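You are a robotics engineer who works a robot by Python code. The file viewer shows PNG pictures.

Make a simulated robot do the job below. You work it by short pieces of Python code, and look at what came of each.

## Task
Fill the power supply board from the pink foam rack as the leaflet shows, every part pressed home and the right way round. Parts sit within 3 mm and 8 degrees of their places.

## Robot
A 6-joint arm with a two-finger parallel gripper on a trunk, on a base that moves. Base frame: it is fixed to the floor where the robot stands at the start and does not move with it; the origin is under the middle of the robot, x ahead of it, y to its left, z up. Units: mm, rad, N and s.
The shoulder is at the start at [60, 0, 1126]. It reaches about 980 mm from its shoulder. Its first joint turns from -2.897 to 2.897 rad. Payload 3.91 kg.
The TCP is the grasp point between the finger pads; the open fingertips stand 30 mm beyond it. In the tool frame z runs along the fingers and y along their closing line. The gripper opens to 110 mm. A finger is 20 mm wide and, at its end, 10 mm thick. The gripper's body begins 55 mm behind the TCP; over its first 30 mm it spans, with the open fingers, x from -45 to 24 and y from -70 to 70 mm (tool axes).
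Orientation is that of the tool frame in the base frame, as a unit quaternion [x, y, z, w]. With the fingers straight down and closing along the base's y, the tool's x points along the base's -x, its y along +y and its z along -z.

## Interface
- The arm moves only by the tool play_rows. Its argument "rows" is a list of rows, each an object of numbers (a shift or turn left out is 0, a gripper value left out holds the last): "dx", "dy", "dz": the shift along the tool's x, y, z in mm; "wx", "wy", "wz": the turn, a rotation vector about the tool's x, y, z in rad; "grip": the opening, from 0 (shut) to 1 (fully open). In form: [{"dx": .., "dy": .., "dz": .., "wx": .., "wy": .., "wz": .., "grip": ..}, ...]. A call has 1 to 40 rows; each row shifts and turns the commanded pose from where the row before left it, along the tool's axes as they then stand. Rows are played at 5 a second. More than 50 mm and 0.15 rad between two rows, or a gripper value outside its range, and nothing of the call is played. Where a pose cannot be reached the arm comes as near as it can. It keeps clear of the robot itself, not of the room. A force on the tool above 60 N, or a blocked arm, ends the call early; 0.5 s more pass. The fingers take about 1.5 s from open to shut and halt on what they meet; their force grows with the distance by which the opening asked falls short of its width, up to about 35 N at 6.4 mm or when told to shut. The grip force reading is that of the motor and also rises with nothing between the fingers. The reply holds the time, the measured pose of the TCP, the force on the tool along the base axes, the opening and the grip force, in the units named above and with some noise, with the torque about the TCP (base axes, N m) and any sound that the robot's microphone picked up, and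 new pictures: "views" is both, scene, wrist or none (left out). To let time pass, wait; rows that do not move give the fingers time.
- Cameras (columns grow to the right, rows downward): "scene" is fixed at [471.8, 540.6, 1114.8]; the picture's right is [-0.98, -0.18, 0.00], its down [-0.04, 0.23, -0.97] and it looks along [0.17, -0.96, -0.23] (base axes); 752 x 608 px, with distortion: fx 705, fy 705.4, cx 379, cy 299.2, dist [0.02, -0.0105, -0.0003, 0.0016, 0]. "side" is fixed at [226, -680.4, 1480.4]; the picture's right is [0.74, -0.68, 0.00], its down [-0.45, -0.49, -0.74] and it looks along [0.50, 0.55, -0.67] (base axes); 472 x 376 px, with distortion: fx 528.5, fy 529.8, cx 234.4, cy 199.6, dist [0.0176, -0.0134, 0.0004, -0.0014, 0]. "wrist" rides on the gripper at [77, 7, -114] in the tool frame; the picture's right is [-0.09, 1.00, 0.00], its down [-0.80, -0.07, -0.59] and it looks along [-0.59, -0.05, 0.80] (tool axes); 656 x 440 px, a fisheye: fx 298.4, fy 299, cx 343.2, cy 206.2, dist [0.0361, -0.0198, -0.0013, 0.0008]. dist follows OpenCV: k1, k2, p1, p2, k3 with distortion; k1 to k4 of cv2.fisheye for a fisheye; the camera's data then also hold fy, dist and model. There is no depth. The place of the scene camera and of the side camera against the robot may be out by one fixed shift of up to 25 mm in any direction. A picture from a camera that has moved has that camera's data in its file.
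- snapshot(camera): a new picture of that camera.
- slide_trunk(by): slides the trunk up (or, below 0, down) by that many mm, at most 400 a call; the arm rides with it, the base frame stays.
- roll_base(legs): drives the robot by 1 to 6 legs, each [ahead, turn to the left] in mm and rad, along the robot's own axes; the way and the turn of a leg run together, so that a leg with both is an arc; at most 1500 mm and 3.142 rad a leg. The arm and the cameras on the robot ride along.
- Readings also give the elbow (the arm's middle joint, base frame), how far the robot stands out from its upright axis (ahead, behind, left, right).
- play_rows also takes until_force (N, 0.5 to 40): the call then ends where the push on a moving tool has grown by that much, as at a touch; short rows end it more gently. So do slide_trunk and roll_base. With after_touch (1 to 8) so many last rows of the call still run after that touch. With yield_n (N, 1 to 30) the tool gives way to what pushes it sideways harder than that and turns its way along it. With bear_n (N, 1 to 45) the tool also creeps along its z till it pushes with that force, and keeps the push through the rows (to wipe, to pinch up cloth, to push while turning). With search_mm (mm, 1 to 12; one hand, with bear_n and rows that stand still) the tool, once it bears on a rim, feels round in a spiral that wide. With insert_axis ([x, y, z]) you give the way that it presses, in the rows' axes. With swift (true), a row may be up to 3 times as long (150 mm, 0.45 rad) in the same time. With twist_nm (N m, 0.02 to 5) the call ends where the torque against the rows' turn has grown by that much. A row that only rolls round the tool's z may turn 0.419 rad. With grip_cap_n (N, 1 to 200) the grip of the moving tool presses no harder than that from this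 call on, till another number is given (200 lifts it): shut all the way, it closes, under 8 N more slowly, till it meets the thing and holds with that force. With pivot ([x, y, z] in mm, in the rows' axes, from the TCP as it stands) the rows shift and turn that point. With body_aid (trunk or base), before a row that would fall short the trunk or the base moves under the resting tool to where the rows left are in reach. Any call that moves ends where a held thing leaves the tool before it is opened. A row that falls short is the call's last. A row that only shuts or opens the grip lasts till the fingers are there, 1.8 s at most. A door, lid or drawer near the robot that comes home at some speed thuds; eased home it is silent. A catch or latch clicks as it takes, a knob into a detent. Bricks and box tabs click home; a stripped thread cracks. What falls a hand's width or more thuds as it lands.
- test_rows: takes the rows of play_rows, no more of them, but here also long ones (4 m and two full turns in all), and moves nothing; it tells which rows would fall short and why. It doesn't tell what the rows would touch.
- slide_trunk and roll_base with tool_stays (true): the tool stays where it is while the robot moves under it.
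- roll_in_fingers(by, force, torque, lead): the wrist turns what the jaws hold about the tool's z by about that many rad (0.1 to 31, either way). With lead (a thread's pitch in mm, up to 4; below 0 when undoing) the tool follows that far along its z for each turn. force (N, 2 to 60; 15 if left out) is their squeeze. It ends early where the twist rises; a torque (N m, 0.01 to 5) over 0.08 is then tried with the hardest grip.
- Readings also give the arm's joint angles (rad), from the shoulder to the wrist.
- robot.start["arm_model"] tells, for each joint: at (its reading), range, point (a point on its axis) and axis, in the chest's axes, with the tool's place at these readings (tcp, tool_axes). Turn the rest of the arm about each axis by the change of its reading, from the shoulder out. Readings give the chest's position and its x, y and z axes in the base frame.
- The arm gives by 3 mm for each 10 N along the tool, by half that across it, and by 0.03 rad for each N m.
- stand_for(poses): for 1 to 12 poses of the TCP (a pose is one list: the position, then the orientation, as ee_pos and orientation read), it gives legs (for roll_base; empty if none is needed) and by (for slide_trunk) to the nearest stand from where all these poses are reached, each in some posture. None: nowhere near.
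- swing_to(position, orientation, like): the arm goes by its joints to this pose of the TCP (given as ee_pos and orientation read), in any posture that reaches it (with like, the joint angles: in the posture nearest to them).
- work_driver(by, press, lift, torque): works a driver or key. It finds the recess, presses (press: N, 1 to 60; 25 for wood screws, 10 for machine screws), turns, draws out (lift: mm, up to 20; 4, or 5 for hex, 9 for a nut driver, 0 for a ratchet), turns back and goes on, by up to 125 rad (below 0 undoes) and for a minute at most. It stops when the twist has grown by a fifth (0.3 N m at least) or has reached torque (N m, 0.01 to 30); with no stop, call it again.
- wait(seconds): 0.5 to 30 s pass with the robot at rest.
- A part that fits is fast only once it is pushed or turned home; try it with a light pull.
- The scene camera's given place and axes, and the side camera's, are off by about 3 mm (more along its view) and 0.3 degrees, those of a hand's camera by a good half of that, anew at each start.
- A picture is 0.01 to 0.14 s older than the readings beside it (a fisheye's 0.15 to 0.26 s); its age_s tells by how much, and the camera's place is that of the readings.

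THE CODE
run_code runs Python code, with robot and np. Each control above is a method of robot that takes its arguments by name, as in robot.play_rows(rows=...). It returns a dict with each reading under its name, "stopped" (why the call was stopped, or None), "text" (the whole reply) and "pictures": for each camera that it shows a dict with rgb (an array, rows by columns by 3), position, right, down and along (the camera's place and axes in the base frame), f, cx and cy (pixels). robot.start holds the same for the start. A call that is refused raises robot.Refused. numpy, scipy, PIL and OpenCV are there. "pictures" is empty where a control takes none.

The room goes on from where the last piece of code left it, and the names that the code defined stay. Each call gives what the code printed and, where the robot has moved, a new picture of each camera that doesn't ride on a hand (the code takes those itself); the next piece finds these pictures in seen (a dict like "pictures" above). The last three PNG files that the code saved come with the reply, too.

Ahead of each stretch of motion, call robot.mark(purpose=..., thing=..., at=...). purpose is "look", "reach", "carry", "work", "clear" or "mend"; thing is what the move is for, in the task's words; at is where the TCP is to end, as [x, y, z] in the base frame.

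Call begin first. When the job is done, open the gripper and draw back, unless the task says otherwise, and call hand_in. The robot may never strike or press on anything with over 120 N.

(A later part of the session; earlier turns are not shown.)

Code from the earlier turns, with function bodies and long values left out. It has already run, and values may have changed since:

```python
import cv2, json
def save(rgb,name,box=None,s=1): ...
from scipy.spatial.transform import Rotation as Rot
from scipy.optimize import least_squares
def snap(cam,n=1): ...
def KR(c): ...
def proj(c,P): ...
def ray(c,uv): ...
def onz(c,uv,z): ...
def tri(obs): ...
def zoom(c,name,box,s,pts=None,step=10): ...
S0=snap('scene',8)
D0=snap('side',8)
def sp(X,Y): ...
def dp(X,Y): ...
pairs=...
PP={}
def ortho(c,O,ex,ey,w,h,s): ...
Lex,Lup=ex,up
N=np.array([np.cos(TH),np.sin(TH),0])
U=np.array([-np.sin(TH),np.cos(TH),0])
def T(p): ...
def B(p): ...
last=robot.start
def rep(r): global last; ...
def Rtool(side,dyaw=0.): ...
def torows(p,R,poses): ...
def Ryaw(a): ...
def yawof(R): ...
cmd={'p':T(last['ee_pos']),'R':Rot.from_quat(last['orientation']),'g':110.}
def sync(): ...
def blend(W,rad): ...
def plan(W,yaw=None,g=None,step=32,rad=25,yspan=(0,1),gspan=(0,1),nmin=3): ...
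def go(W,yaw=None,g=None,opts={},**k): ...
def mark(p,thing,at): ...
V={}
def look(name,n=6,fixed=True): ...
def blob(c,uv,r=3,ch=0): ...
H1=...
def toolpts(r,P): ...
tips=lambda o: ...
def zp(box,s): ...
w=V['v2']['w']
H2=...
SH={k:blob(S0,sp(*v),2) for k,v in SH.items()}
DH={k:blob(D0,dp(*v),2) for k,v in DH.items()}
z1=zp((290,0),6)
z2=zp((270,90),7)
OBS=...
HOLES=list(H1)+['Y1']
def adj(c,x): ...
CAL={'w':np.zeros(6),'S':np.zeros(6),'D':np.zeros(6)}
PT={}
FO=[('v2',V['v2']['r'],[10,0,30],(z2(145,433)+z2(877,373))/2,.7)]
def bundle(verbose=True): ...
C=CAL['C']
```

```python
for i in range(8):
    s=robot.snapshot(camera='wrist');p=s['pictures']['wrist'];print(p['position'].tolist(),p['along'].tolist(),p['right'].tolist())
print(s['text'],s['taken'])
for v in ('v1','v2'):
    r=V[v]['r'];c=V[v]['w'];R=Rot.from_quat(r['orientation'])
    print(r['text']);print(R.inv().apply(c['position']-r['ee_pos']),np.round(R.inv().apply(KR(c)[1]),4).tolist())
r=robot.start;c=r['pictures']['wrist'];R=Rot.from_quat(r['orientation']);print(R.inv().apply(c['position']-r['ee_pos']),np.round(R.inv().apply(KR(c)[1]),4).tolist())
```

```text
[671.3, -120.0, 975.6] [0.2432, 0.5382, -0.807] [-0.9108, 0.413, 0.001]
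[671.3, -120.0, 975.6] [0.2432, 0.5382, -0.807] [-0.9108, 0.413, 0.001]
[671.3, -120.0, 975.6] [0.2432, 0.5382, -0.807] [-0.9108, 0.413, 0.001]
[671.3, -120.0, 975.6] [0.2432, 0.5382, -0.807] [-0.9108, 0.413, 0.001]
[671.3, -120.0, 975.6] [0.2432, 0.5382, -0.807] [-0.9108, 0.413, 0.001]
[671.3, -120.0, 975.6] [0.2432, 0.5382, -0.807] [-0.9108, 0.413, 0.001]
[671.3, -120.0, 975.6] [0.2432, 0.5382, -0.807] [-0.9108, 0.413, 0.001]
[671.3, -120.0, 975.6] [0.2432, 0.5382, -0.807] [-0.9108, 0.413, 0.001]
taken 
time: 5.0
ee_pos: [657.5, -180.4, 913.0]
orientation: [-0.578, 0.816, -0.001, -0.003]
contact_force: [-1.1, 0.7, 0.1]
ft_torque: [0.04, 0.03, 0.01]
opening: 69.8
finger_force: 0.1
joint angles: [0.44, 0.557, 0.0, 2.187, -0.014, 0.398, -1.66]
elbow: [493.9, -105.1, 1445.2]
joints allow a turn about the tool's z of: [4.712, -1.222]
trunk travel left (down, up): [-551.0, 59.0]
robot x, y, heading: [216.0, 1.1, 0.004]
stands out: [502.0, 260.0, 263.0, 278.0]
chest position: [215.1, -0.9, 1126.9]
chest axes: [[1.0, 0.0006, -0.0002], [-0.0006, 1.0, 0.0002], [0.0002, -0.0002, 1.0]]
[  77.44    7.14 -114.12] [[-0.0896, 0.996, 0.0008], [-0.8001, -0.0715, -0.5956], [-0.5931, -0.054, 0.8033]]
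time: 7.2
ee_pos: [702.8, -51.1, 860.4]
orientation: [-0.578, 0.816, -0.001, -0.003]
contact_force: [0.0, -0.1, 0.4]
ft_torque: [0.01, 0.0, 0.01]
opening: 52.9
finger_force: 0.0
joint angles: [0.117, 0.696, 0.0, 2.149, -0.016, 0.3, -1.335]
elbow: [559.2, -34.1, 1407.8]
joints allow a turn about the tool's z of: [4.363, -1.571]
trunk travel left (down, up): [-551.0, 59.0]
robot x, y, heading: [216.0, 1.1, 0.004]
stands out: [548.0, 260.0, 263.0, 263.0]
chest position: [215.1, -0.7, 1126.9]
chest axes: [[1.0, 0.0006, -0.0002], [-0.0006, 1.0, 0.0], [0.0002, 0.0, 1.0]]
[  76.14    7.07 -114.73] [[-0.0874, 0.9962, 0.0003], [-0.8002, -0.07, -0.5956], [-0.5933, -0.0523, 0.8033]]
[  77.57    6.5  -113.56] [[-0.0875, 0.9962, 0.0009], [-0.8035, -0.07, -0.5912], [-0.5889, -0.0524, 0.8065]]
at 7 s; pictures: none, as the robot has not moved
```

```python
r=rep(robot.wait(seconds=.5));print(r['text']);c=snap('wrist');R=Rot.from_quat(r['orientation'])
print(c['position'],R.inv().apply(c['position']-r['ee_pos']),np.round(R.inv().apply(KR(c)[1]),4).tolist())
print([blob(c,uv)-uv for uv in V['v2']['h'].values()])
```

```text
t 7.7 T [679.65 185.71 860.5 ] xaxis [0.0013, -1.0, 0.0061] zaxis [-0.0018, -0.0061, -1.0] F [-0.44 -0.26 -0.2 ] M [ 0.02  0.01 -0.01] open 52.9 0.2 stop None
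   > mean force: [0.28, -0.32, 0.03]
time: 7.7
ee_pos: [702.7, -51.2, 860.5]
orientation: [-0.578, 0.816, -0.001, -0.003]
contact_force: [-0.5, -0.1, -0.2]
mean force: [0.28, -0.32, 0.03]
ft_torque: [0.02, 0.0, -0.01]
opening: 52.9
finger_force: 0.2
joint angles: [0.117, 0.696, 0.0, 2.149, -0.016, 0.3, -1.335]
elbow: [559.2, -34.1, 1407.8]
trunk travel left (down, up): [-551.0, 59.0]
robot x, y, heading: [216.0, 1.1, 0.004]
stands out: [548.0, 260.0, 263.0, 263.0]
chest position: [215.0, -0.7, 1126.9]
chest axes: [[1.0, 0.0006, -0.0002], [-0.0006, 1.0, 0.0], [0.0002, 0.0, 1.0]]
[ 671.2 -120.1  975.7] [  76.14    7.07 -114.73] [[-0.0875, 0.9962, 0.0003], [-0.8002, -0.0701, -0.5956], [-0.5933, -0.0524, 0.8033]]
[array([-0.05,  0.47]), array([-0.09,  0.45]), array([-0.04,  0.47]), array([-0.02,  0.41]), array([-0.05,  0.4 ]), array([0.02, 0.43]), array([-0.02,  0.48]), array([0.03, 0.55]), array([0.02, 0.42]), array([0.04, 0.46])]
at 8 s; pictures: scene, side
```

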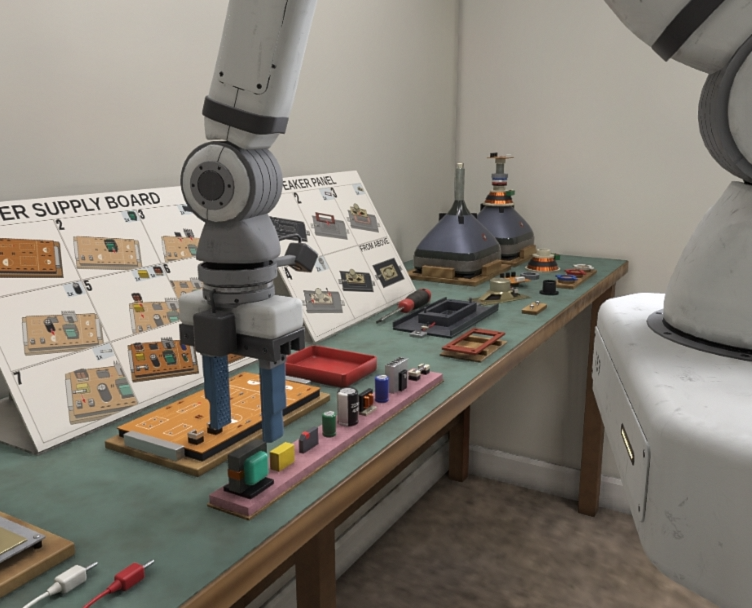

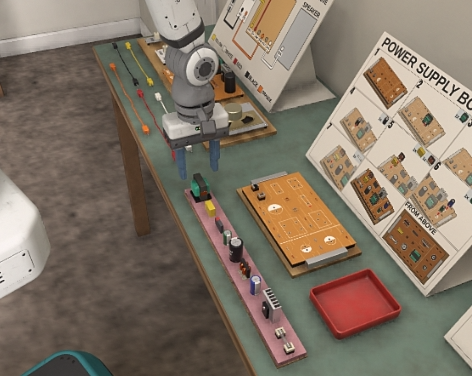

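```python
V['v2']['w']=c;V['v2']['r']=r
V['v2']['h']={k:blob(c,uv) for k,uv in V['v2']['h'].items()}
OBS=[(v,k,V[v]['h'][k] if v=='v2' and k in V['v2']['h'] else uv,s) for v,k,uv,s in OBS]
def grip(g,**o):
    cmd['g']=g; return rep(robot.play_rows(rows=[{'grip':g/110}],**o))
mark('reach','transformer',[681.1,183.3,813])
go([cmd['p']+[1.4,-3,-22],cmd['p']+[1.4,-3,-47.5]],g=44,nmin=6,rad=10)
w=look('t_pre',4);zoom(w,'a.png',(270,110,420,250),6)
grip(0)
w=look('t_grip',4);zoom(w,'b.png',(270,110,420,250),6)
```

```text
t 9.4 T [681.31 182.8  813.9 ] xaxis [0.0013, -1.0, 0.0061] zaxis [-0.0018, -0.0061, -1.0] F [-0.68 -1.09  0.  ] M [ 0.01 -0.01 -0.01] open 44.0 0.0 stop None
   > joints allow a turn about the tool's z of: [4.363, -1.571]
   rows 6 err [-1.09 -0.2  -0.6 ] roterr deg [-0.35  0.1   0.07]
t 10.1 T [680.7  181.52 813.7 ] xaxis [-0.0004, -1.0, 0.0044] zaxis [-0.0007, -0.0044, -1.0] F [-1.08  0.04  0.2 ] M [0.02 0.07 0.01] open 31.4 34.8 stop None
   > mean force: [-0.39, 0.31, 0.74]
   > joints allow a turn about the tool's z of: [4.363, -1.571]
at 10 s; pictures: scene, side, a.png, b.png
```

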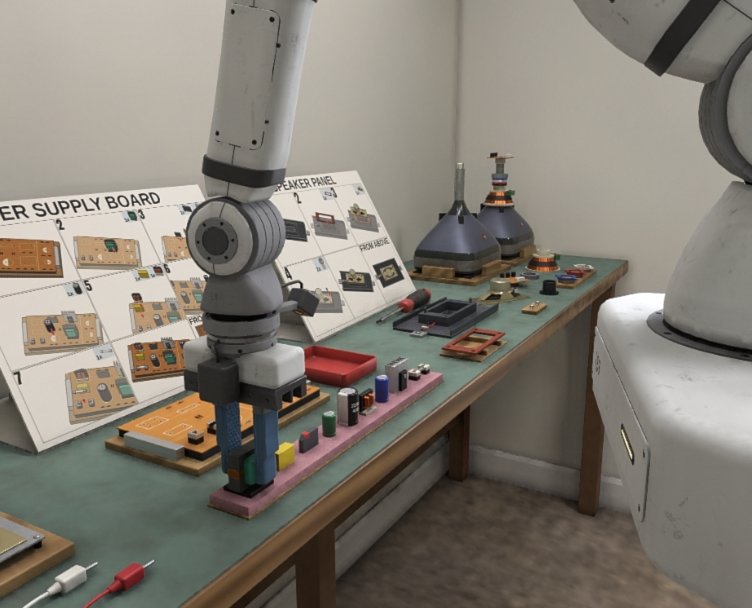

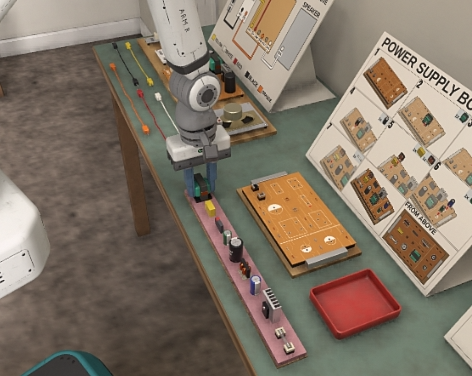

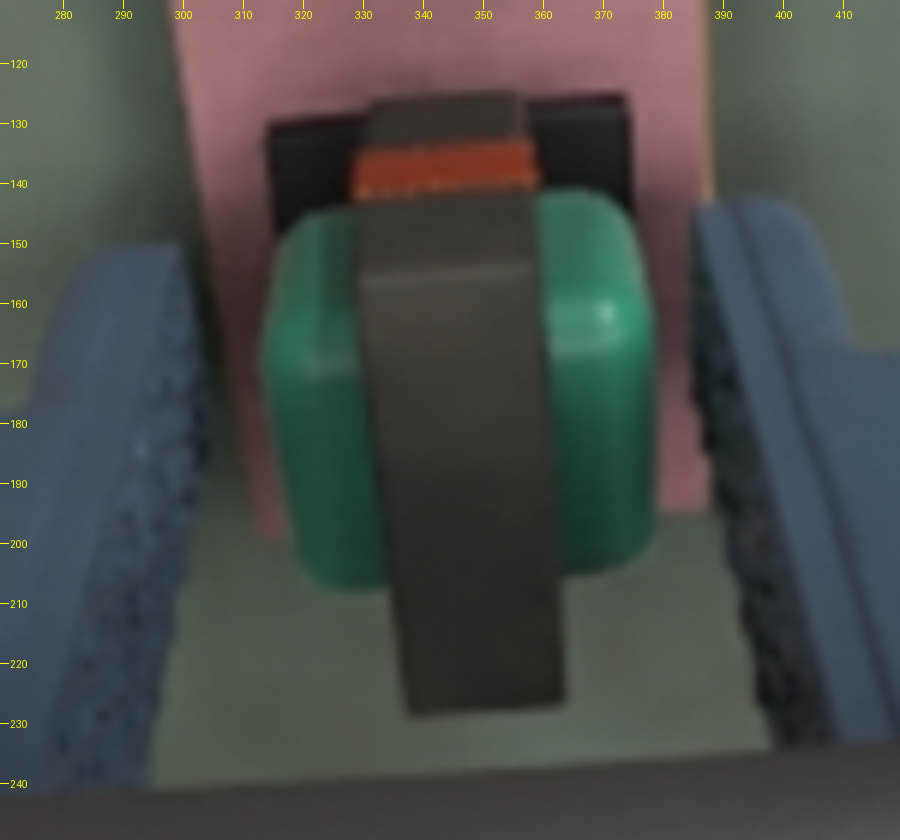

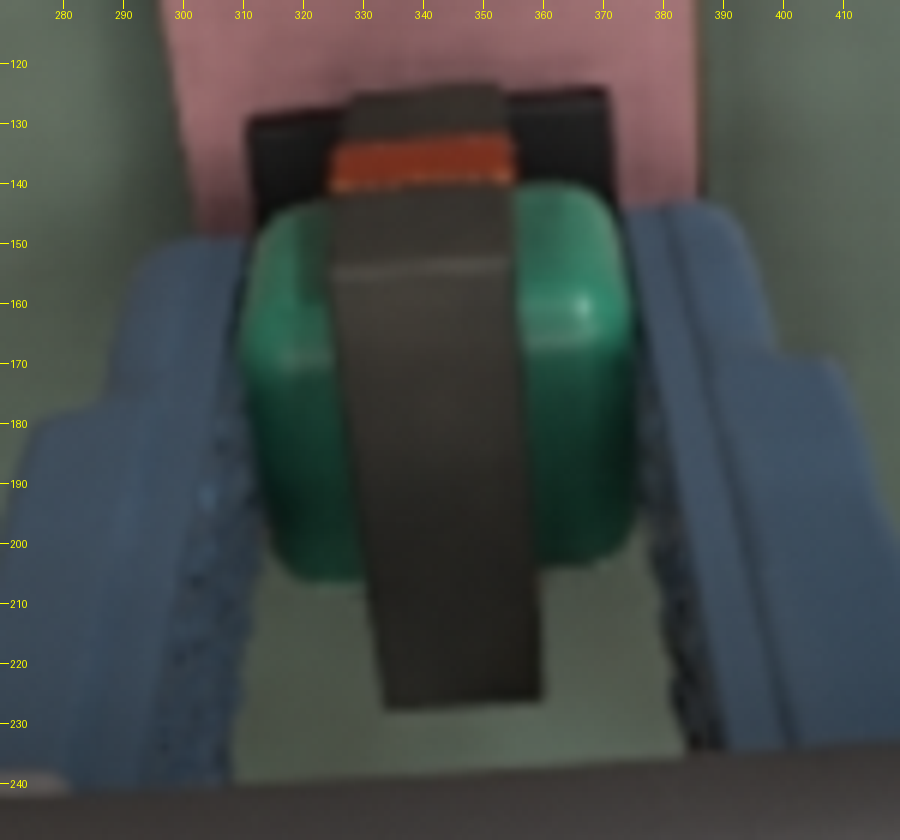

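```python
def cw(name): return adj(V[name]['w'],CAL['w'])
CT=np.array([77.2,6.9,-114.])
RCT=np.array([[-0.0875,0.9962,0.0],[-0.8035,-0.0705,-0.5912],[-0.5889,-0.052,0.8065]]);u_,_,vt_=np.linalg.svd(RCT);RCT=u_@vt_
def camtool(c):
    Rm=KR(c)[1].T@RCT; return c['position']-Rm@CT,Rot.from_matrix(Rm)
for v in('v1','v2','t_pre','t_grip'):
    p,R=camtool(V[v]['w']);print(v,T(p),T(V[v]['r']['ee_pos']),np.degrees(T((R*Ryaw(90).inv()).as_rotvec())))
def settle(): return rep(robot.wait(seconds=.5))
mark('carry','transformer',[803.1,24.3,823])
p=cmd['p']
go([p+[0,0,52],[804.2,24,862],[804.2,24,840]],rad=28)
settle()
w=look('t_h');save(w['rgb'],'a.png',None,2)
zoom(V['t_h']['s'],'b.png',(205,330,315,425),9)
zoom(w,'c.png',(270,70,420,240),6)
```

```text
v1 [680.1   49.19 913.54] [680.05  48.83 913.  ] [-0.04  0.04 -0.05]
v2 [679.55 187.39 861.64] [679.65 185.71 860.5 ] [-0.04  0.07  0.07]
t_pre [681.86 184.34 814.34] [681.31 182.8  813.9 ] [-0.02  0.31 -0.  ]
t_grip [682.11 184.08 814.35] [680.7  181.52 813.7 ] [0.11 0.03 0.05]
t 12.8 T [803.06  23.34 838.7 ] xaxis [0.0013, -1.0, 0.0039] zaxis [0.0021, -0.0039, -1.0] F [ 1.06  0.59 -1.7 ] M [ 0.02 -0.    0.  ] open 31.4 34.6 stop None
   > joints allow a turn about the tool's z of: [4.712, -1.222]
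   rows 11 err [-1.14 -0.66 -1.3 ] roterr deg [-0.23 -0.12  0.07]
t 13.3 T [802.99  23.53 838.6 ] xaxis [0.0013, -1.0, 0.0039] zaxis [0.0021, -0.0039, -1.0] F [ 0.14 -1.01 -0.1 ] M [-0.02  0.   -0.03] open 31.4 35.2 stop None
   > mean force: [-0.02, -0.38, -1.29]
at 13 s; pictures: scene, side, a.png, b.png, c.png
```

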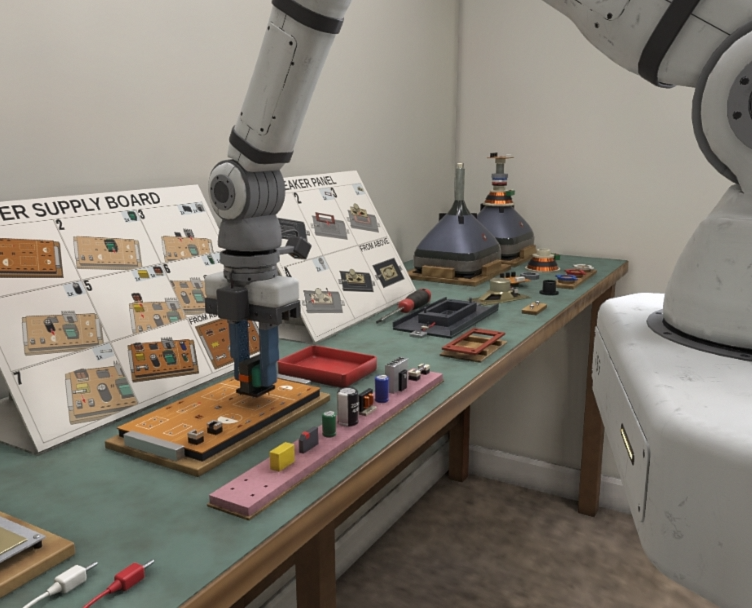

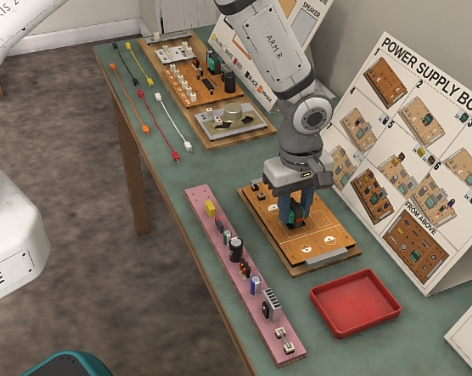

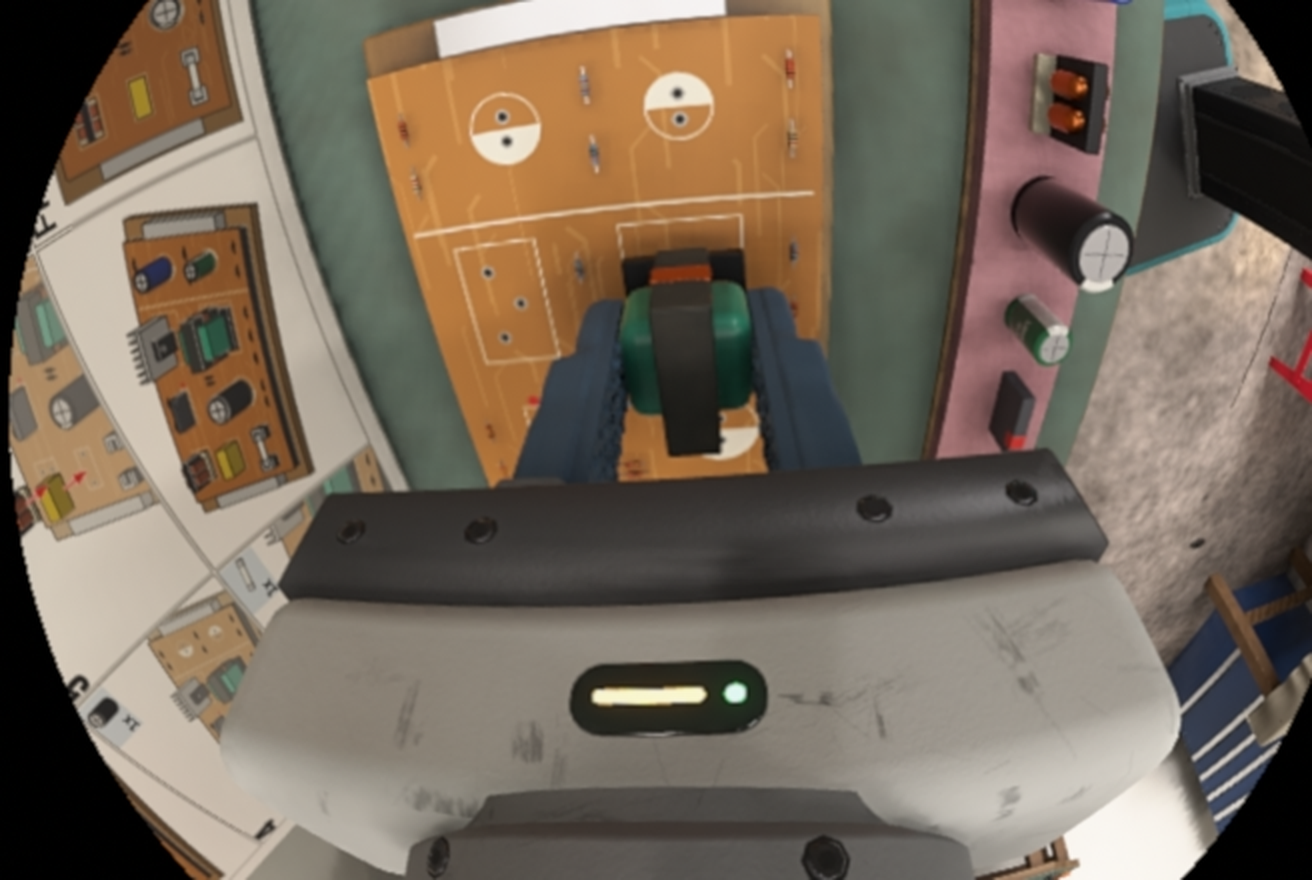

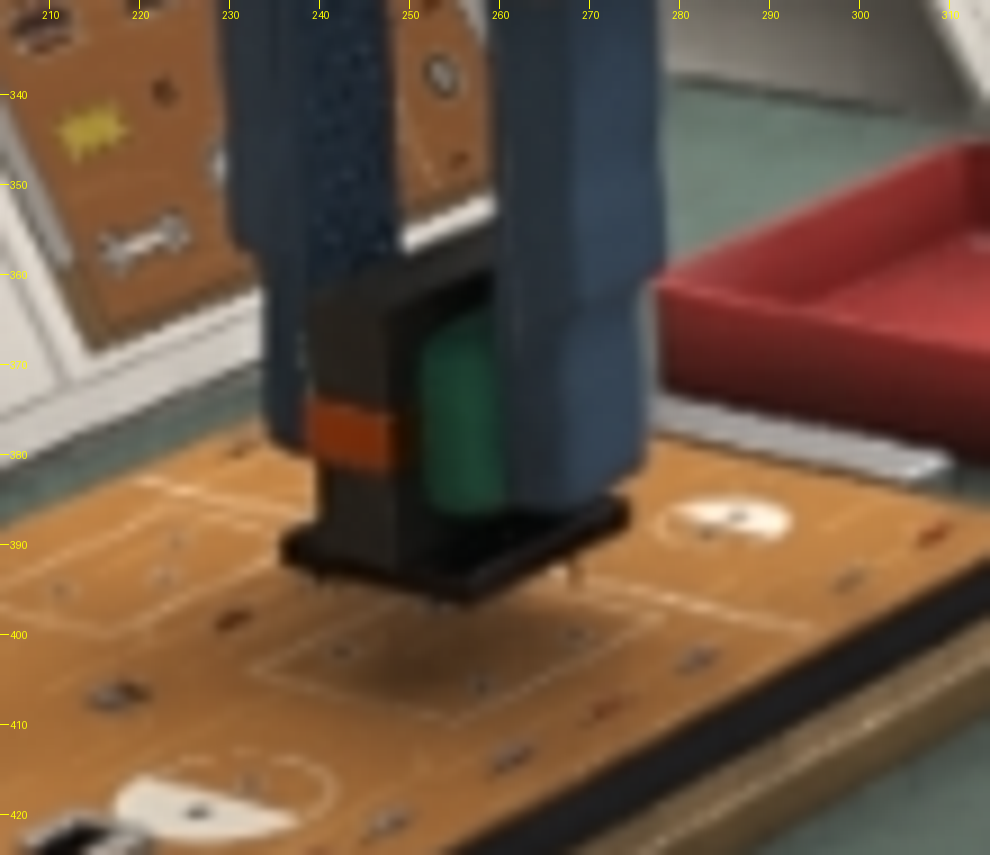

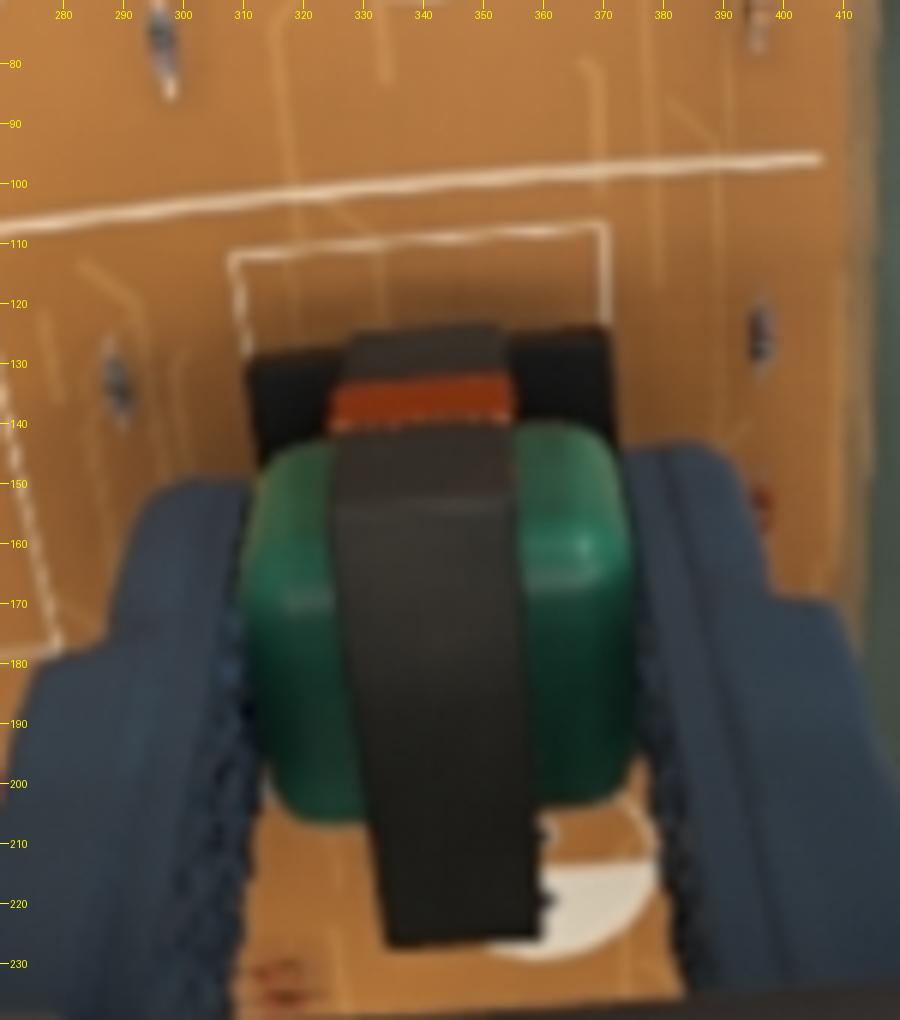

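```python
def addholes(name,keys,r=4):
    c=cw(name);V[name]['h']={}
    global OBS
    OBS=[o for o in OBS if not(o[0]==name and o[1] in keys)]
    for k in keys:
        pr=proj(c,B(PT[k]));uv=blob(c,pr,r);V[name]['h'][k]=uv;OBS.append((name,k,uv,.15));print(k,uv-pr,end='; ')
    print()
addholes('t_h',['B1','B2','G1','G2','H1','H2','H3'])
OBS+=[('t_h','bigtop',np.array([1103,254])/2-.25,.5),('t_h','gtop',np.array([1053,344])/2-.25,.5)]
p,R=camtool(V['t_h']['w']);print(T(p),np.degrees(T((R*Ryaw(90).inv()).as_rotvec())))
bundle()
def cs(name): return adj(V[name]['s'],CAL['S'])
def cd(name): return adj(V[name]['d'],CAL['D'])
V['t_h']['s']=snap('scene',12);V['t_h']['d']=snap('side',12)
zr=CAL['zb']-9.5
a=ortho(cs('t_h'),B([711,223,zr]),-U,-N,80,60,8);b=ortho(cd('t_h'),B([711,223,zr]),-U,-N,80,60,8)
save(np.hstack([a,b]),'a.png')
s=dict(V['t_h']['s']);s['rgb']=(255*(s['rgb']/255)**.6).astype(np.uint8)
zoom(s,'b.png',(228,375,285,415),18,step=5)
c=cw('t_h');O=PP['Lbl']+B([-4,-3,-7])
save(ortho(c,O+Lup*100+Lex*130,Lex,-Lup,230,100,6),'c.png')
```

```text
B1 [-1.56 -2.41]; B2 [-1.41 -2.5 ]; G1 [-0.31 -1.74]; G2 [-0.08 -1.95]; H1 [-2.66 -1.38]; H2 [-2.21 -1.48]; H3 [-1.9  -1.25]; 
[802.52  25.28 838.62] [ 0.03  0.1  -0.  ]
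rms 0.7142981654940083 zb 780.9325597665813 w [-0.59 -1.57 -0.42] [-0.29 -0.06  0.11] S [3.66 7.17 6.49] [ 0.06 -0.05  0.09] D [-3.84  8.92  5.22] [0.   0.08 0.02]
t_h [ 0.1   0.42 -0.36] [-0.02  0.04 -0.06]
v1 [-0.34 -0.27  0.69] [-0.04 -0.14  0.18]
v2 [ 0.21 -0.34 -0.28] [ 0.05  0.03 -0.02]
B1 [850.07 -27.7  780.93]
B2 [850.07 -35.08 780.93]
C1 [795.57  85.82 780.93]
C2 [795.47  75.84 780.93]
G1 [800.42 -27.6  780.94]
G2 [800.42 -35.   780.94]
H1 [865.25  36.12 780.93]
H2 [865.2   12.26 780.93]
H3 [856.8   24.26 780.93]
K1 [870.37 141.46 780.93]
K2 [860.37 141.48 780.93]
K3 [870.35 125.46 780.93]
K4 [860.28 125.54 780.93]
R1 [861.14  90.68 780.93]
R2 [861.07  70.8  780.93]
T1 [791.22  34.06 780.93]
T2 [816.06  34.   780.93]
T3 [816.01  14.25 780.93]
T4 [791.24  14.14 780.93]
Y1 [825.75 144.54 780.93]
Y2 [825.62 122.55 780.93]
b_fl [889.3  163.41 781.26]
b_fr [890.38 -54.48 781.02]
b_nl [762.04 161.97 780.21]
b_nr [761.37 -54.92 780.87]
bigtop [681.64   4.06 811.64]
btop [681.22 -76.08 803.81]
gtop [681.69  43.34 797.79]
r_nl [657.98 212.13 770.91]
r_nr [ 657.37 -209.3   771.78]
ttop [681.63 183.09 812.27]
ytop [681.37 130.59 790.72]
at 13 s; pictures: a.png, b.png, c.png
```

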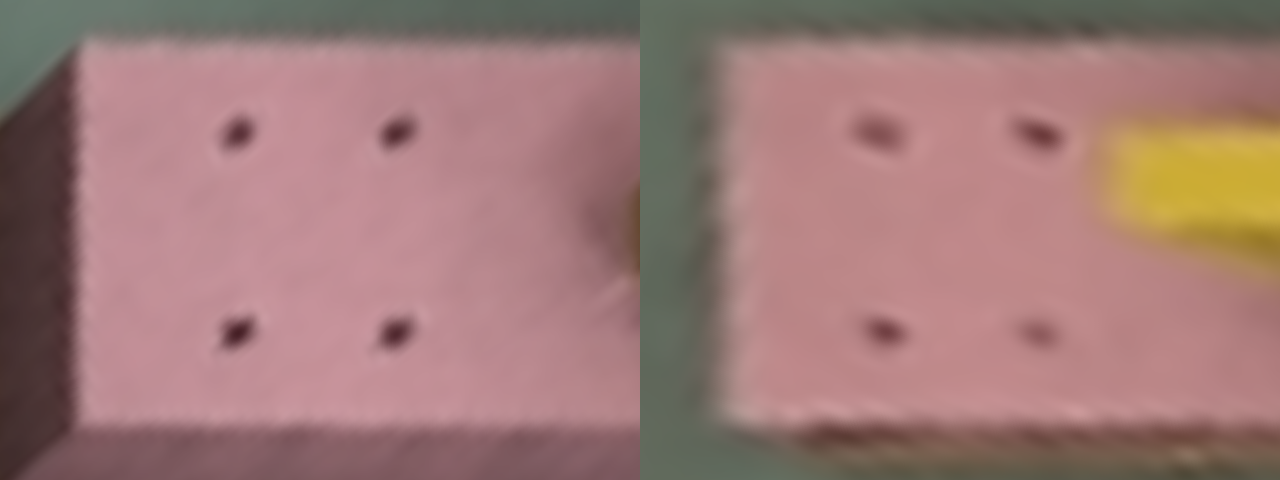

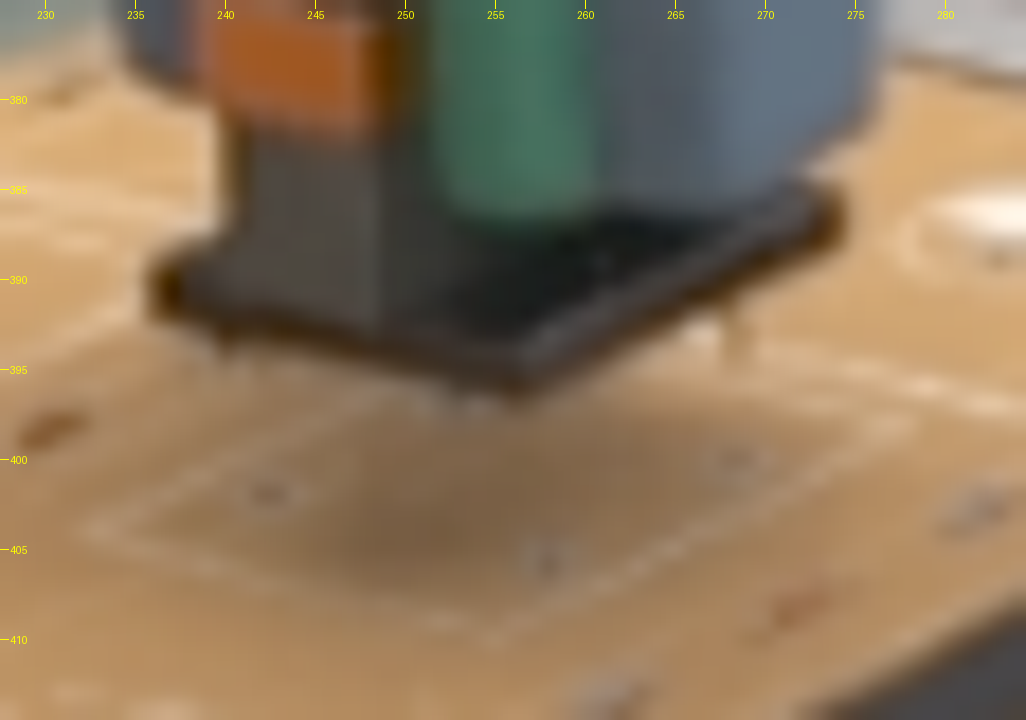

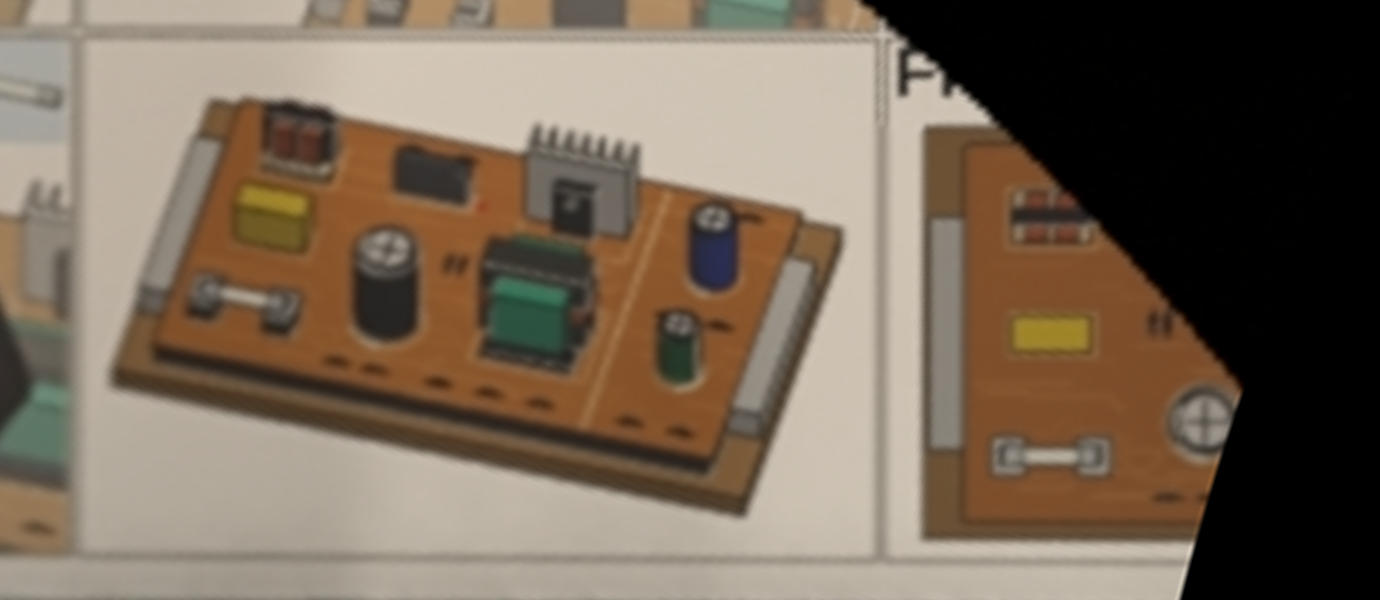

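```python
def bundle(verbose=True):
    views=sorted({o[0] for o in OBS}-{'S','D'});keys=sorted({o[1] for o in OBS})
    base={'S':S0,'D':D0,**{v:V[v]['w'] for v in views}}
    for k in keys:
        if k not in PT:
            ob=[(base[o[0]],o[2]) for o in OBS if o[1]==k]
            PT[k]=T(onz(*ob[-1],781) if k in HOLES else tri(ob)[0])
    G={v:([keys.index(o[1]) for o in OBS if o[0]==v],np.array([o[2] for o in OBS if o[0]==v]),np.array([o[3] for o in OBS if o[0]==v])[:,None]) for v in base}
    hi=[keys.index(k) for k in keys if k in HOLES];nv=len(views)
    DD=[('T1','T2',25),('T3','T4',25),('T1','T4',20),('T2','T3',20),('H1','H2',24),('Y1','Y2',22),('R1','R2',20),('K1','K3',16),('K2','K4',16)]
    ia=[keys.index(d[0]) for d in DD];ib=[keys.index(d[1]) for d in DD];dd=np.array([d[2] for d in DD])
    def cams(x):
        C={'S':adj(S0,x[6:12]),'D':adj(D0,x[12:18])}
        for i,v in enumerate(views): C[v]=adj(base[v],x[:6]+x[19+6*i:25+6*i])
        return C
    def f(x):
        C=cams(x);P=x[19+6*nv:].reshape(-1,3);PB=B(P);r=[]
        for v,(idx,uv,sg) in G.items(): r.append(((proj(C[v],PB[idx])-uv)/sg).ravel())
        ct=adj(CAMT,x[:6])
        for tp,uv,sg in FT: r.append((proj(ct,tp)-uv)/sg)
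        r.append(x[:6]/np.r_[[1.5]*3,[.003]*3]);r.append(x[6:12]/np.r_[[15]*3,[.005]*3]);r.append(x[12:18]/np.r_[[15]*3,[.005]*3])
        r.append((x[19:19+6*nv].reshape(-1,6)/np.r_[[.5]*3,[.0025]*3]).ravel());r.append((P[hi,2]-x[18])/.03)
        r.append((np.linalg.norm(P[ia]-P[ib],axis=1)-dd)/.05)
        return np.concatenate(r)
    x0=np.r_[CAL['w'],CAL['S'],CAL['D'],CAL['zb'],np.concatenate([DV.get(v,np.zeros(6)) for v in views]),np.concatenate([PT[k] for k in keys])]
    s=least_squares(f,x0,x_scale='jac',loss='soft_l1',f_scale=2,max_nfev=30);x=s.x
    CAL.update(w=x[:6],S=x[6:12],D=x[12:18],zb=x[18],C=cams(x))
    for k,p in zip(keys,x[19+6*nv:].reshape(-1,3)): PT[k]=p
    print('rms',np.sqrt(np.mean(s.fun**2)),'zb',x[18],'w',x[:3],np.degrees(x[3:6]),'S',x[6:9],np.degrees(x[9:12]),'D',x[12:15],np.degrees(x[15:18]))
    for i,v in enumerate(views):
        DV[v]=x[19+6*i:25+6*i]
        if verbose: print(v,T(x[19+6*i:22+6*i]@KR(base[v])[1]),np.degrees(T(x[22+6*i:25+6*i]@KR(base[v])[1])))
    if verbose: print({k:np.round(PT[k],1).tolist() for k in keys})
DV={}
CAMT={k:v for k,v in V['v2']['w'].items() if k!='rgb'};CAMT.update(position=CT,right=RCT[0],down=RCT[1],along=RCT[2])
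FT=[([10,0,30],(z2(145,433)+z2(877,373))/2,.7)]
def cw(name): return adj(V[name]['w'],CAL['w']+DV.get(name,0))
def truetool(name):
    c=cw(name);ct=adj(CAMT,CAL['w']);Rm=KR(c)[1].T@KR(ct)[1];return c['position']-Rm@ct['position'],Rot.from_matrix(Rm)
def ptool(name):
    p,R=truetool(name);print(name,'tool',T(p),'yaw',round(yawof(R),2),'tip',T(p+R.apply([0,0,30])),'zax',np.round(T(R.apply([0,0,1])),4).tolist(),'| cam',T(camtool(V[name]['w'])[0]),'ee',T(V[name]['r']['ee_pos']))
for i,(dn,du) in enumerate([(-12.5,10),(12.5,10),(12.5,-10),(-12.5,-10)]):
    P=B([682+dn,183.4+du,zr]);k='rT%d'%i;PT[k]=T(P)
    OBS+=[('S',k,blob(V['t_h']['s'],proj(cs('t_h'),P)),.2),('D',k,blob(V['t_h']['d'],proj(cd('t_h'),P),2),.25)]
bundle()
for v in('v1','v2','t_h'): ptool(v)
z5=zp((270,70),6);c=cw('t_h')
zt=PT['ttop'][2]+24.5
Q=np.array([T(onz(c,z5(*uv),zt)) for uv in [(331,507),(512,497),(543,940),(386,949)]]);print(Q,Q.mean(0))
Q=np.array([T(onz(c,z5(*uv),PT['rT0'][2]+24.5)) for uv in [(247,358),(607,326)]]);print(Q,Q.mean(0))
Q=np.array([T(onz(c,z5(*uv),CAL['zb'])) for uv in [(232,256),(604,225)]]);print('outline',Q,Q.mean(0))
c=cw('v2')
Q=np.array([T(onz(c,z2(*uv),PT['ttop'][2])) for uv in [(400,167),(561,157),(596,602),(443,610)]]);print(Q.mean(0))
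Q=np.array([T(onz(c,z2(*uv),PT['rT0'][2])) for uv in [(315,82),(655,51)]]);print(Q.mean(0))
ctr=lambda ks:np.mean([PT[k] for k in ks],0)
print(ctr(['T1','T2','T3','T4']),ctr(['rT0','rT1','rT2','rT3']))
```

```text
rms 0.4658410570036004 zb 781.0571327046845 w [-0.59  0.08 -0.11] [-0.18  0.    0.04] S [3.93 6.22 2.34] [ 0.02 -0.1   0.08] D [-4.84  8.23  3.61] [0.04 0.1  0.01]
t_h [ 0.52  0.3  -0.42] [0.06 0.03 0.17]
v1 [-0.96 -0.33  0.91] [ 0.14 -0.07 -0.35]
v2 [ 0.25 -0.07 -0.3 ] [-0.07  0.05  0.1 ]
{'B1': [850.5, -26.3, 781.1], 'B2': [850.5, -33.7, 781.1], 'C1': [795.9, 87.5, 781.1], 'C2': [795.8, 77.5, 781.1], 'G1': [800.7, -26.3, 781.1], 'G2': [800.7, -33.7, 781.1], 'H1': [865.6, 37.8, 781.1], 'H2': [865.6, 13.8, 781.1], 'H3': [857.1, 25.8, 781.1], 'K1': [870.8, 143.4, 781.1], 'K2': [860.8, 143.5, 781.1], 'K3': [870.8, 127.4, 781.1], 'K4': [860.7, 127.5, 781.1], 'R1': [861.7, 92.5, 781.1], 'R2': [861.7, 72.6, 781.1], 'T1': [791.4, 35.7, 781.1], 'T2': [816.4, 35.7, 781.1], 'T3': [816.4, 15.7, 781.1], 'T4': [791.4, 15.7, 781.1], 'Y1': [826.0, 146.4, 781.1], 'Y2': [826.0, 124.4, 781.1], 'b_fl': [889.8, 165.5, 781.4], 'b_fr': [890.9, -53.1, 781.1], 'b_nl': [762.1, 163.9, 780.4], 'b_nr': [761.5, -53.6, 781.0], 'bigtop': [681.4, 5.5, 811.8], 'btop': [681.1, -74.9, 804.0], 'gtop': [681.4, 44.9, 798.0], 'rT0': [669.5, 194.8, 771.3], 'rT1': [694.2, 195.1, 771.5], 'rT2': [694.3, 175.1, 771.5], 'rT3': [669.2, 175.1, 771.5], 'r_nl': [657.7, 214.1, 771.0], 'r_nr': [657.2, -208.4, 771.9], 'ttop': [681.5, 184.9, 812.6], 'ytop': [681.2, 132.2, 791.0]}
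v1 tool [679.76  49.09 914.65] yaw 89.6 tip [679.78  49.15 884.65] zax [0.0006, 0.0017, -1.0] | cam [680.1   49.19 913.54] ee [680.05  48.83 913.  ]
v2 tool [679.57 187.19 861.24] yaw 90.17 tip [679.51 187.14 831.24] zax [-0.0021, -0.0018, -1.0] | cam [679.55 187.39 861.64] ee [679.65 185.71 860.5 ]
t_h tool [802.75  25.71 838.27] yaw 90.17 tip [802.68  25.75 808.28] zax [-0.0023, 0.0014, -1.0] | cam [802.52  25.28 838.62] ee [802.99  23.53 838.6 ]
[[809.44   4.85 837.05]
 [796.49   5.19 837.05]
 [796.47  46.53 837.05]
 [809.78  46.35 837.05]] [803.04  25.73 837.05]
[[819.94   8.86 795.78]
 [786.4    8.6  795.78]] [803.17   8.73 795.78]
outline [[822.12   3.5  781.06]
 [785.22   3.52 781.06]] [803.67   3.51 781.06]
[681.05 185.01 812.55]
[681.33 167.55 771.28]
[803.88  25.67 781.06] [681.76 185.02 771.44]
at 13 s; pictures: none, as the robot has not moved
```

```python
def line(deltas,g=None,**o):
    p=cmd['p'].copy();poses=[]
    for d in deltas: p=p+np.array(d,float);poses.append((B(p),cmd['R'],g))
    r=rep(robot.play_rows(rows=torows(B(cmd['p']),cmd['R'],poses),**o));cmd['p']=p
    if g is not None: cmd['g']=g
    return r
def here():
    p,R=camtool(snap('wrist'));print('   camtool',T(p),'yaw',round(yawof(R),2),'zax',np.round(T(R.apply([0,0,1])),4).tolist());return T(p)
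r=line([[.5,-.15,-3],[.2,-.05,-3]]+[[0,0,-2]]*6,until_force=5)
here()
w=look('t_i',3);zoom(w,'c.png',(270,70,420,240),5);zoom(V['t_i']['s'],'b.png',(205,330,315,425),7)
```

```text
t 15.1 T [803.38  23.03 827.1 ] xaxis [-0.0004, -1.0, 0.0044] zaxis [-0.0007, -0.0044, -1.0] F [-0.79 -0.17 -2.5 ] M [-0.02  0.02  0.  ] open 31.4 35.1 stop stopped in row 7: the force on the tool changed by as much as was asked; the commanded pose now lies on the row's line, as far along as the tool got
   > joints allow a turn about the tool's z of: [4.712, -1.222]
   > stopped in row 7: the force on the tool changed by as much as was asked; the commanded pose now lies on the row's line, as far along as the tool got
   camtool [804.17  24.63 828.82] yaw 89.92 zax [-0.0014, 0.0004, -1.0]
at 15 s; pictures: scene, side, c.png, b.png
```

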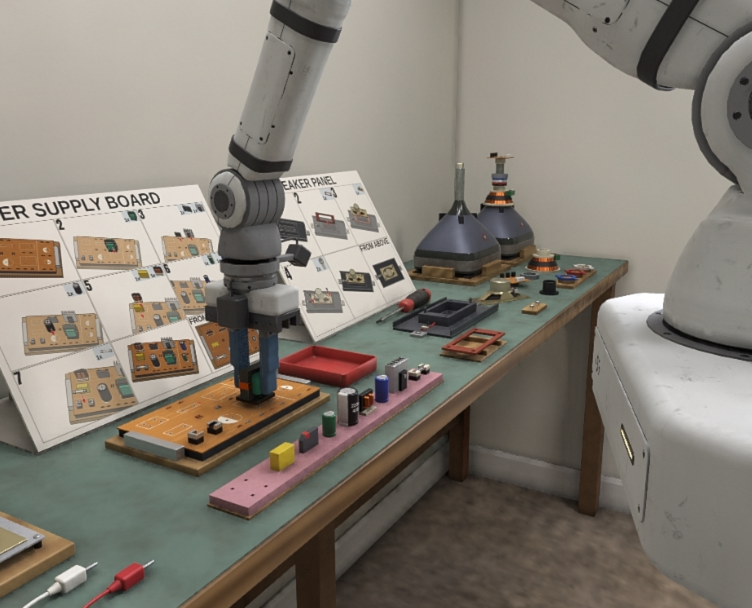

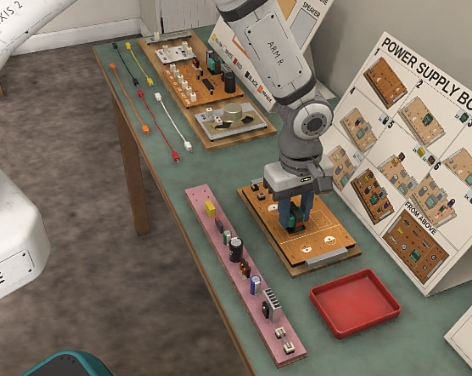

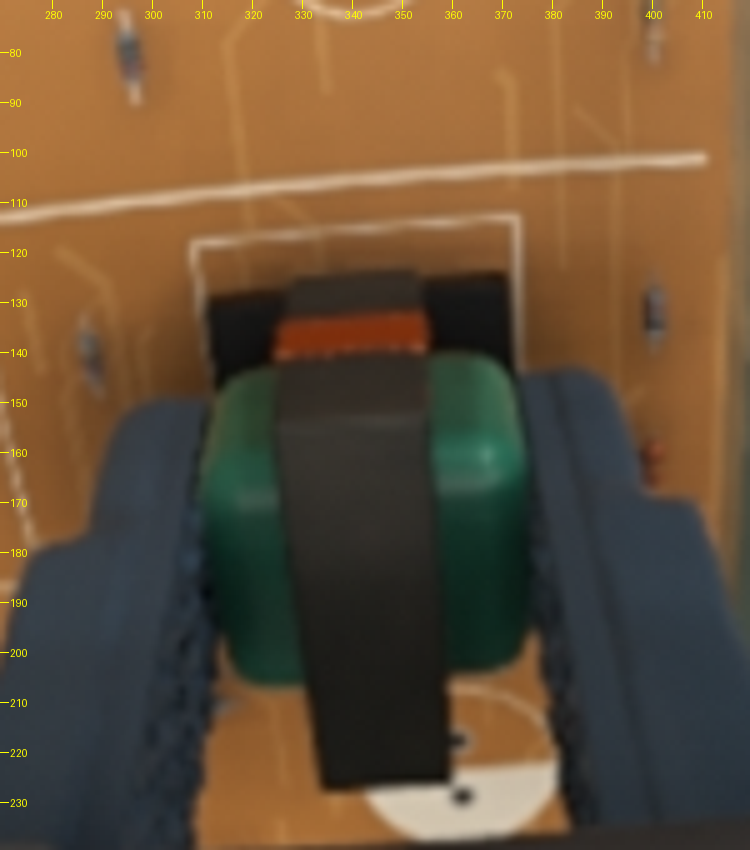

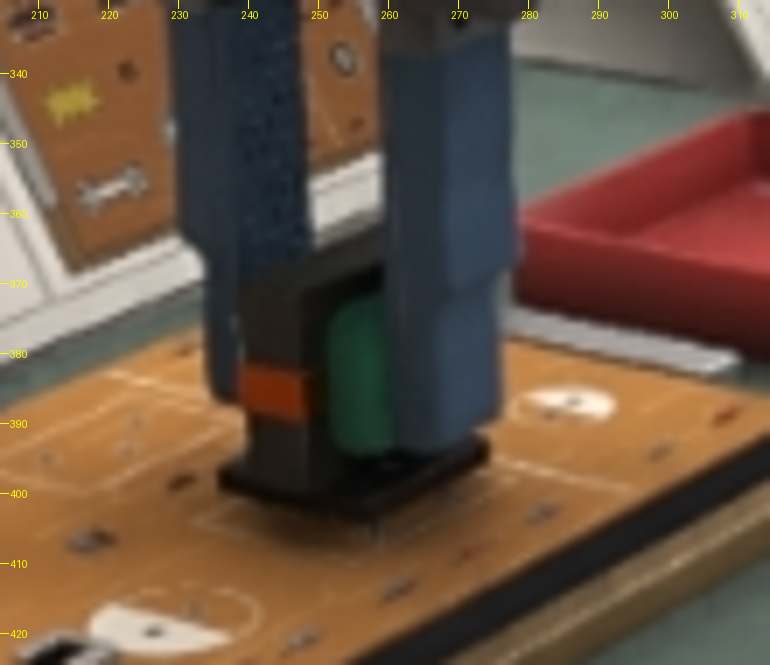

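```python
def loc(name,keys,r=4,extra=[]):
    DV.pop(name,None);c=cw(name);uv=np.array([blob(c,proj(c,B(PT[k])),r) for k in keys]+[e[1] for e in extra]);P=B(np.array([PT[k] for k in keys]+[PT[e[0]] for e in extra]))
    f=lambda x:np.r_[((proj(adj(V[name]['w'],CAL['w']+x),P)-uv)/.2).ravel(),x/np.r_[[.5]*3,[.0025]*3]]
    s=least_squares(f,np.zeros(6),x_scale=np.r_[[1]*3,[.005]*3],loss='soft_l1');DV[name]=s.x
    print('   res px',np.round(np.abs(s.fun[:-6]).max()*.2,2));ptool(name)
loc('t_i',['B1','B2','G1','G2','H1','H2','H3','C1'])
mark('work','transformer',[803.7,25.6,823.5])
r=rep(robot.play_rows(rows=[{'dz':0}]*3,bear_n=22,search_mm=2))
here()
w=look('t_p',3);zoom(w,'c.png',(270,70,420,240),5);zoom(V['t_p']['s'],'b.png',(205,330,315,425),7)
loc('t_p',['B1','B2','G1','G2','H1','H2','H3'])
```

```text
res px 4.22
t_i tool [803.59  25.22 828.76] yaw 90.17 tip [803.4   25.32 798.76] zax [-0.0064, 0.0034, -1.0] | cam [804.17  24.63 828.82] ee [803.38  23.03 827.1 ]
t 19.0 T [802.38  24.05 823.3 ] xaxis [-0.0004, -1.0, 0.0033] zaxis [-0.0023, -0.0033, -1.0] F [-3.32  1.59  2.2 ] M [-0.03  0.21 -0.02] open 31.4 35.0 stop stopped in row 3: it sank and bears again, or is held from two sides; the commanded pose is now the measured one
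   > mean force: [-1.68, 0.66, 8.05]
   > joints allow a turn about the tool's z of: [4.712, -1.222]
   > the tool went since the first touch: [0.1, -0.1, -3.5]
   > heard: snap
   > stopped in row 3: it sank and bears again, or is held from two sides; the commanded pose is now the measured one
   camtool [805.2   25.36 823.76] yaw 89.94 zax [-0.0032, 0.0011, -1.0]
   res px 0.08
t_p tool [803.64  25.37 824.06] yaw 90.14 tip [803.46  25.42 794.06] zax [-0.0059, 0.0017, -1.0] | cam [805.2   25.36 823.76] ee [802.38  24.05 823.3 ]
at 19 s; pictures: scene, side, c.png, b.png
```

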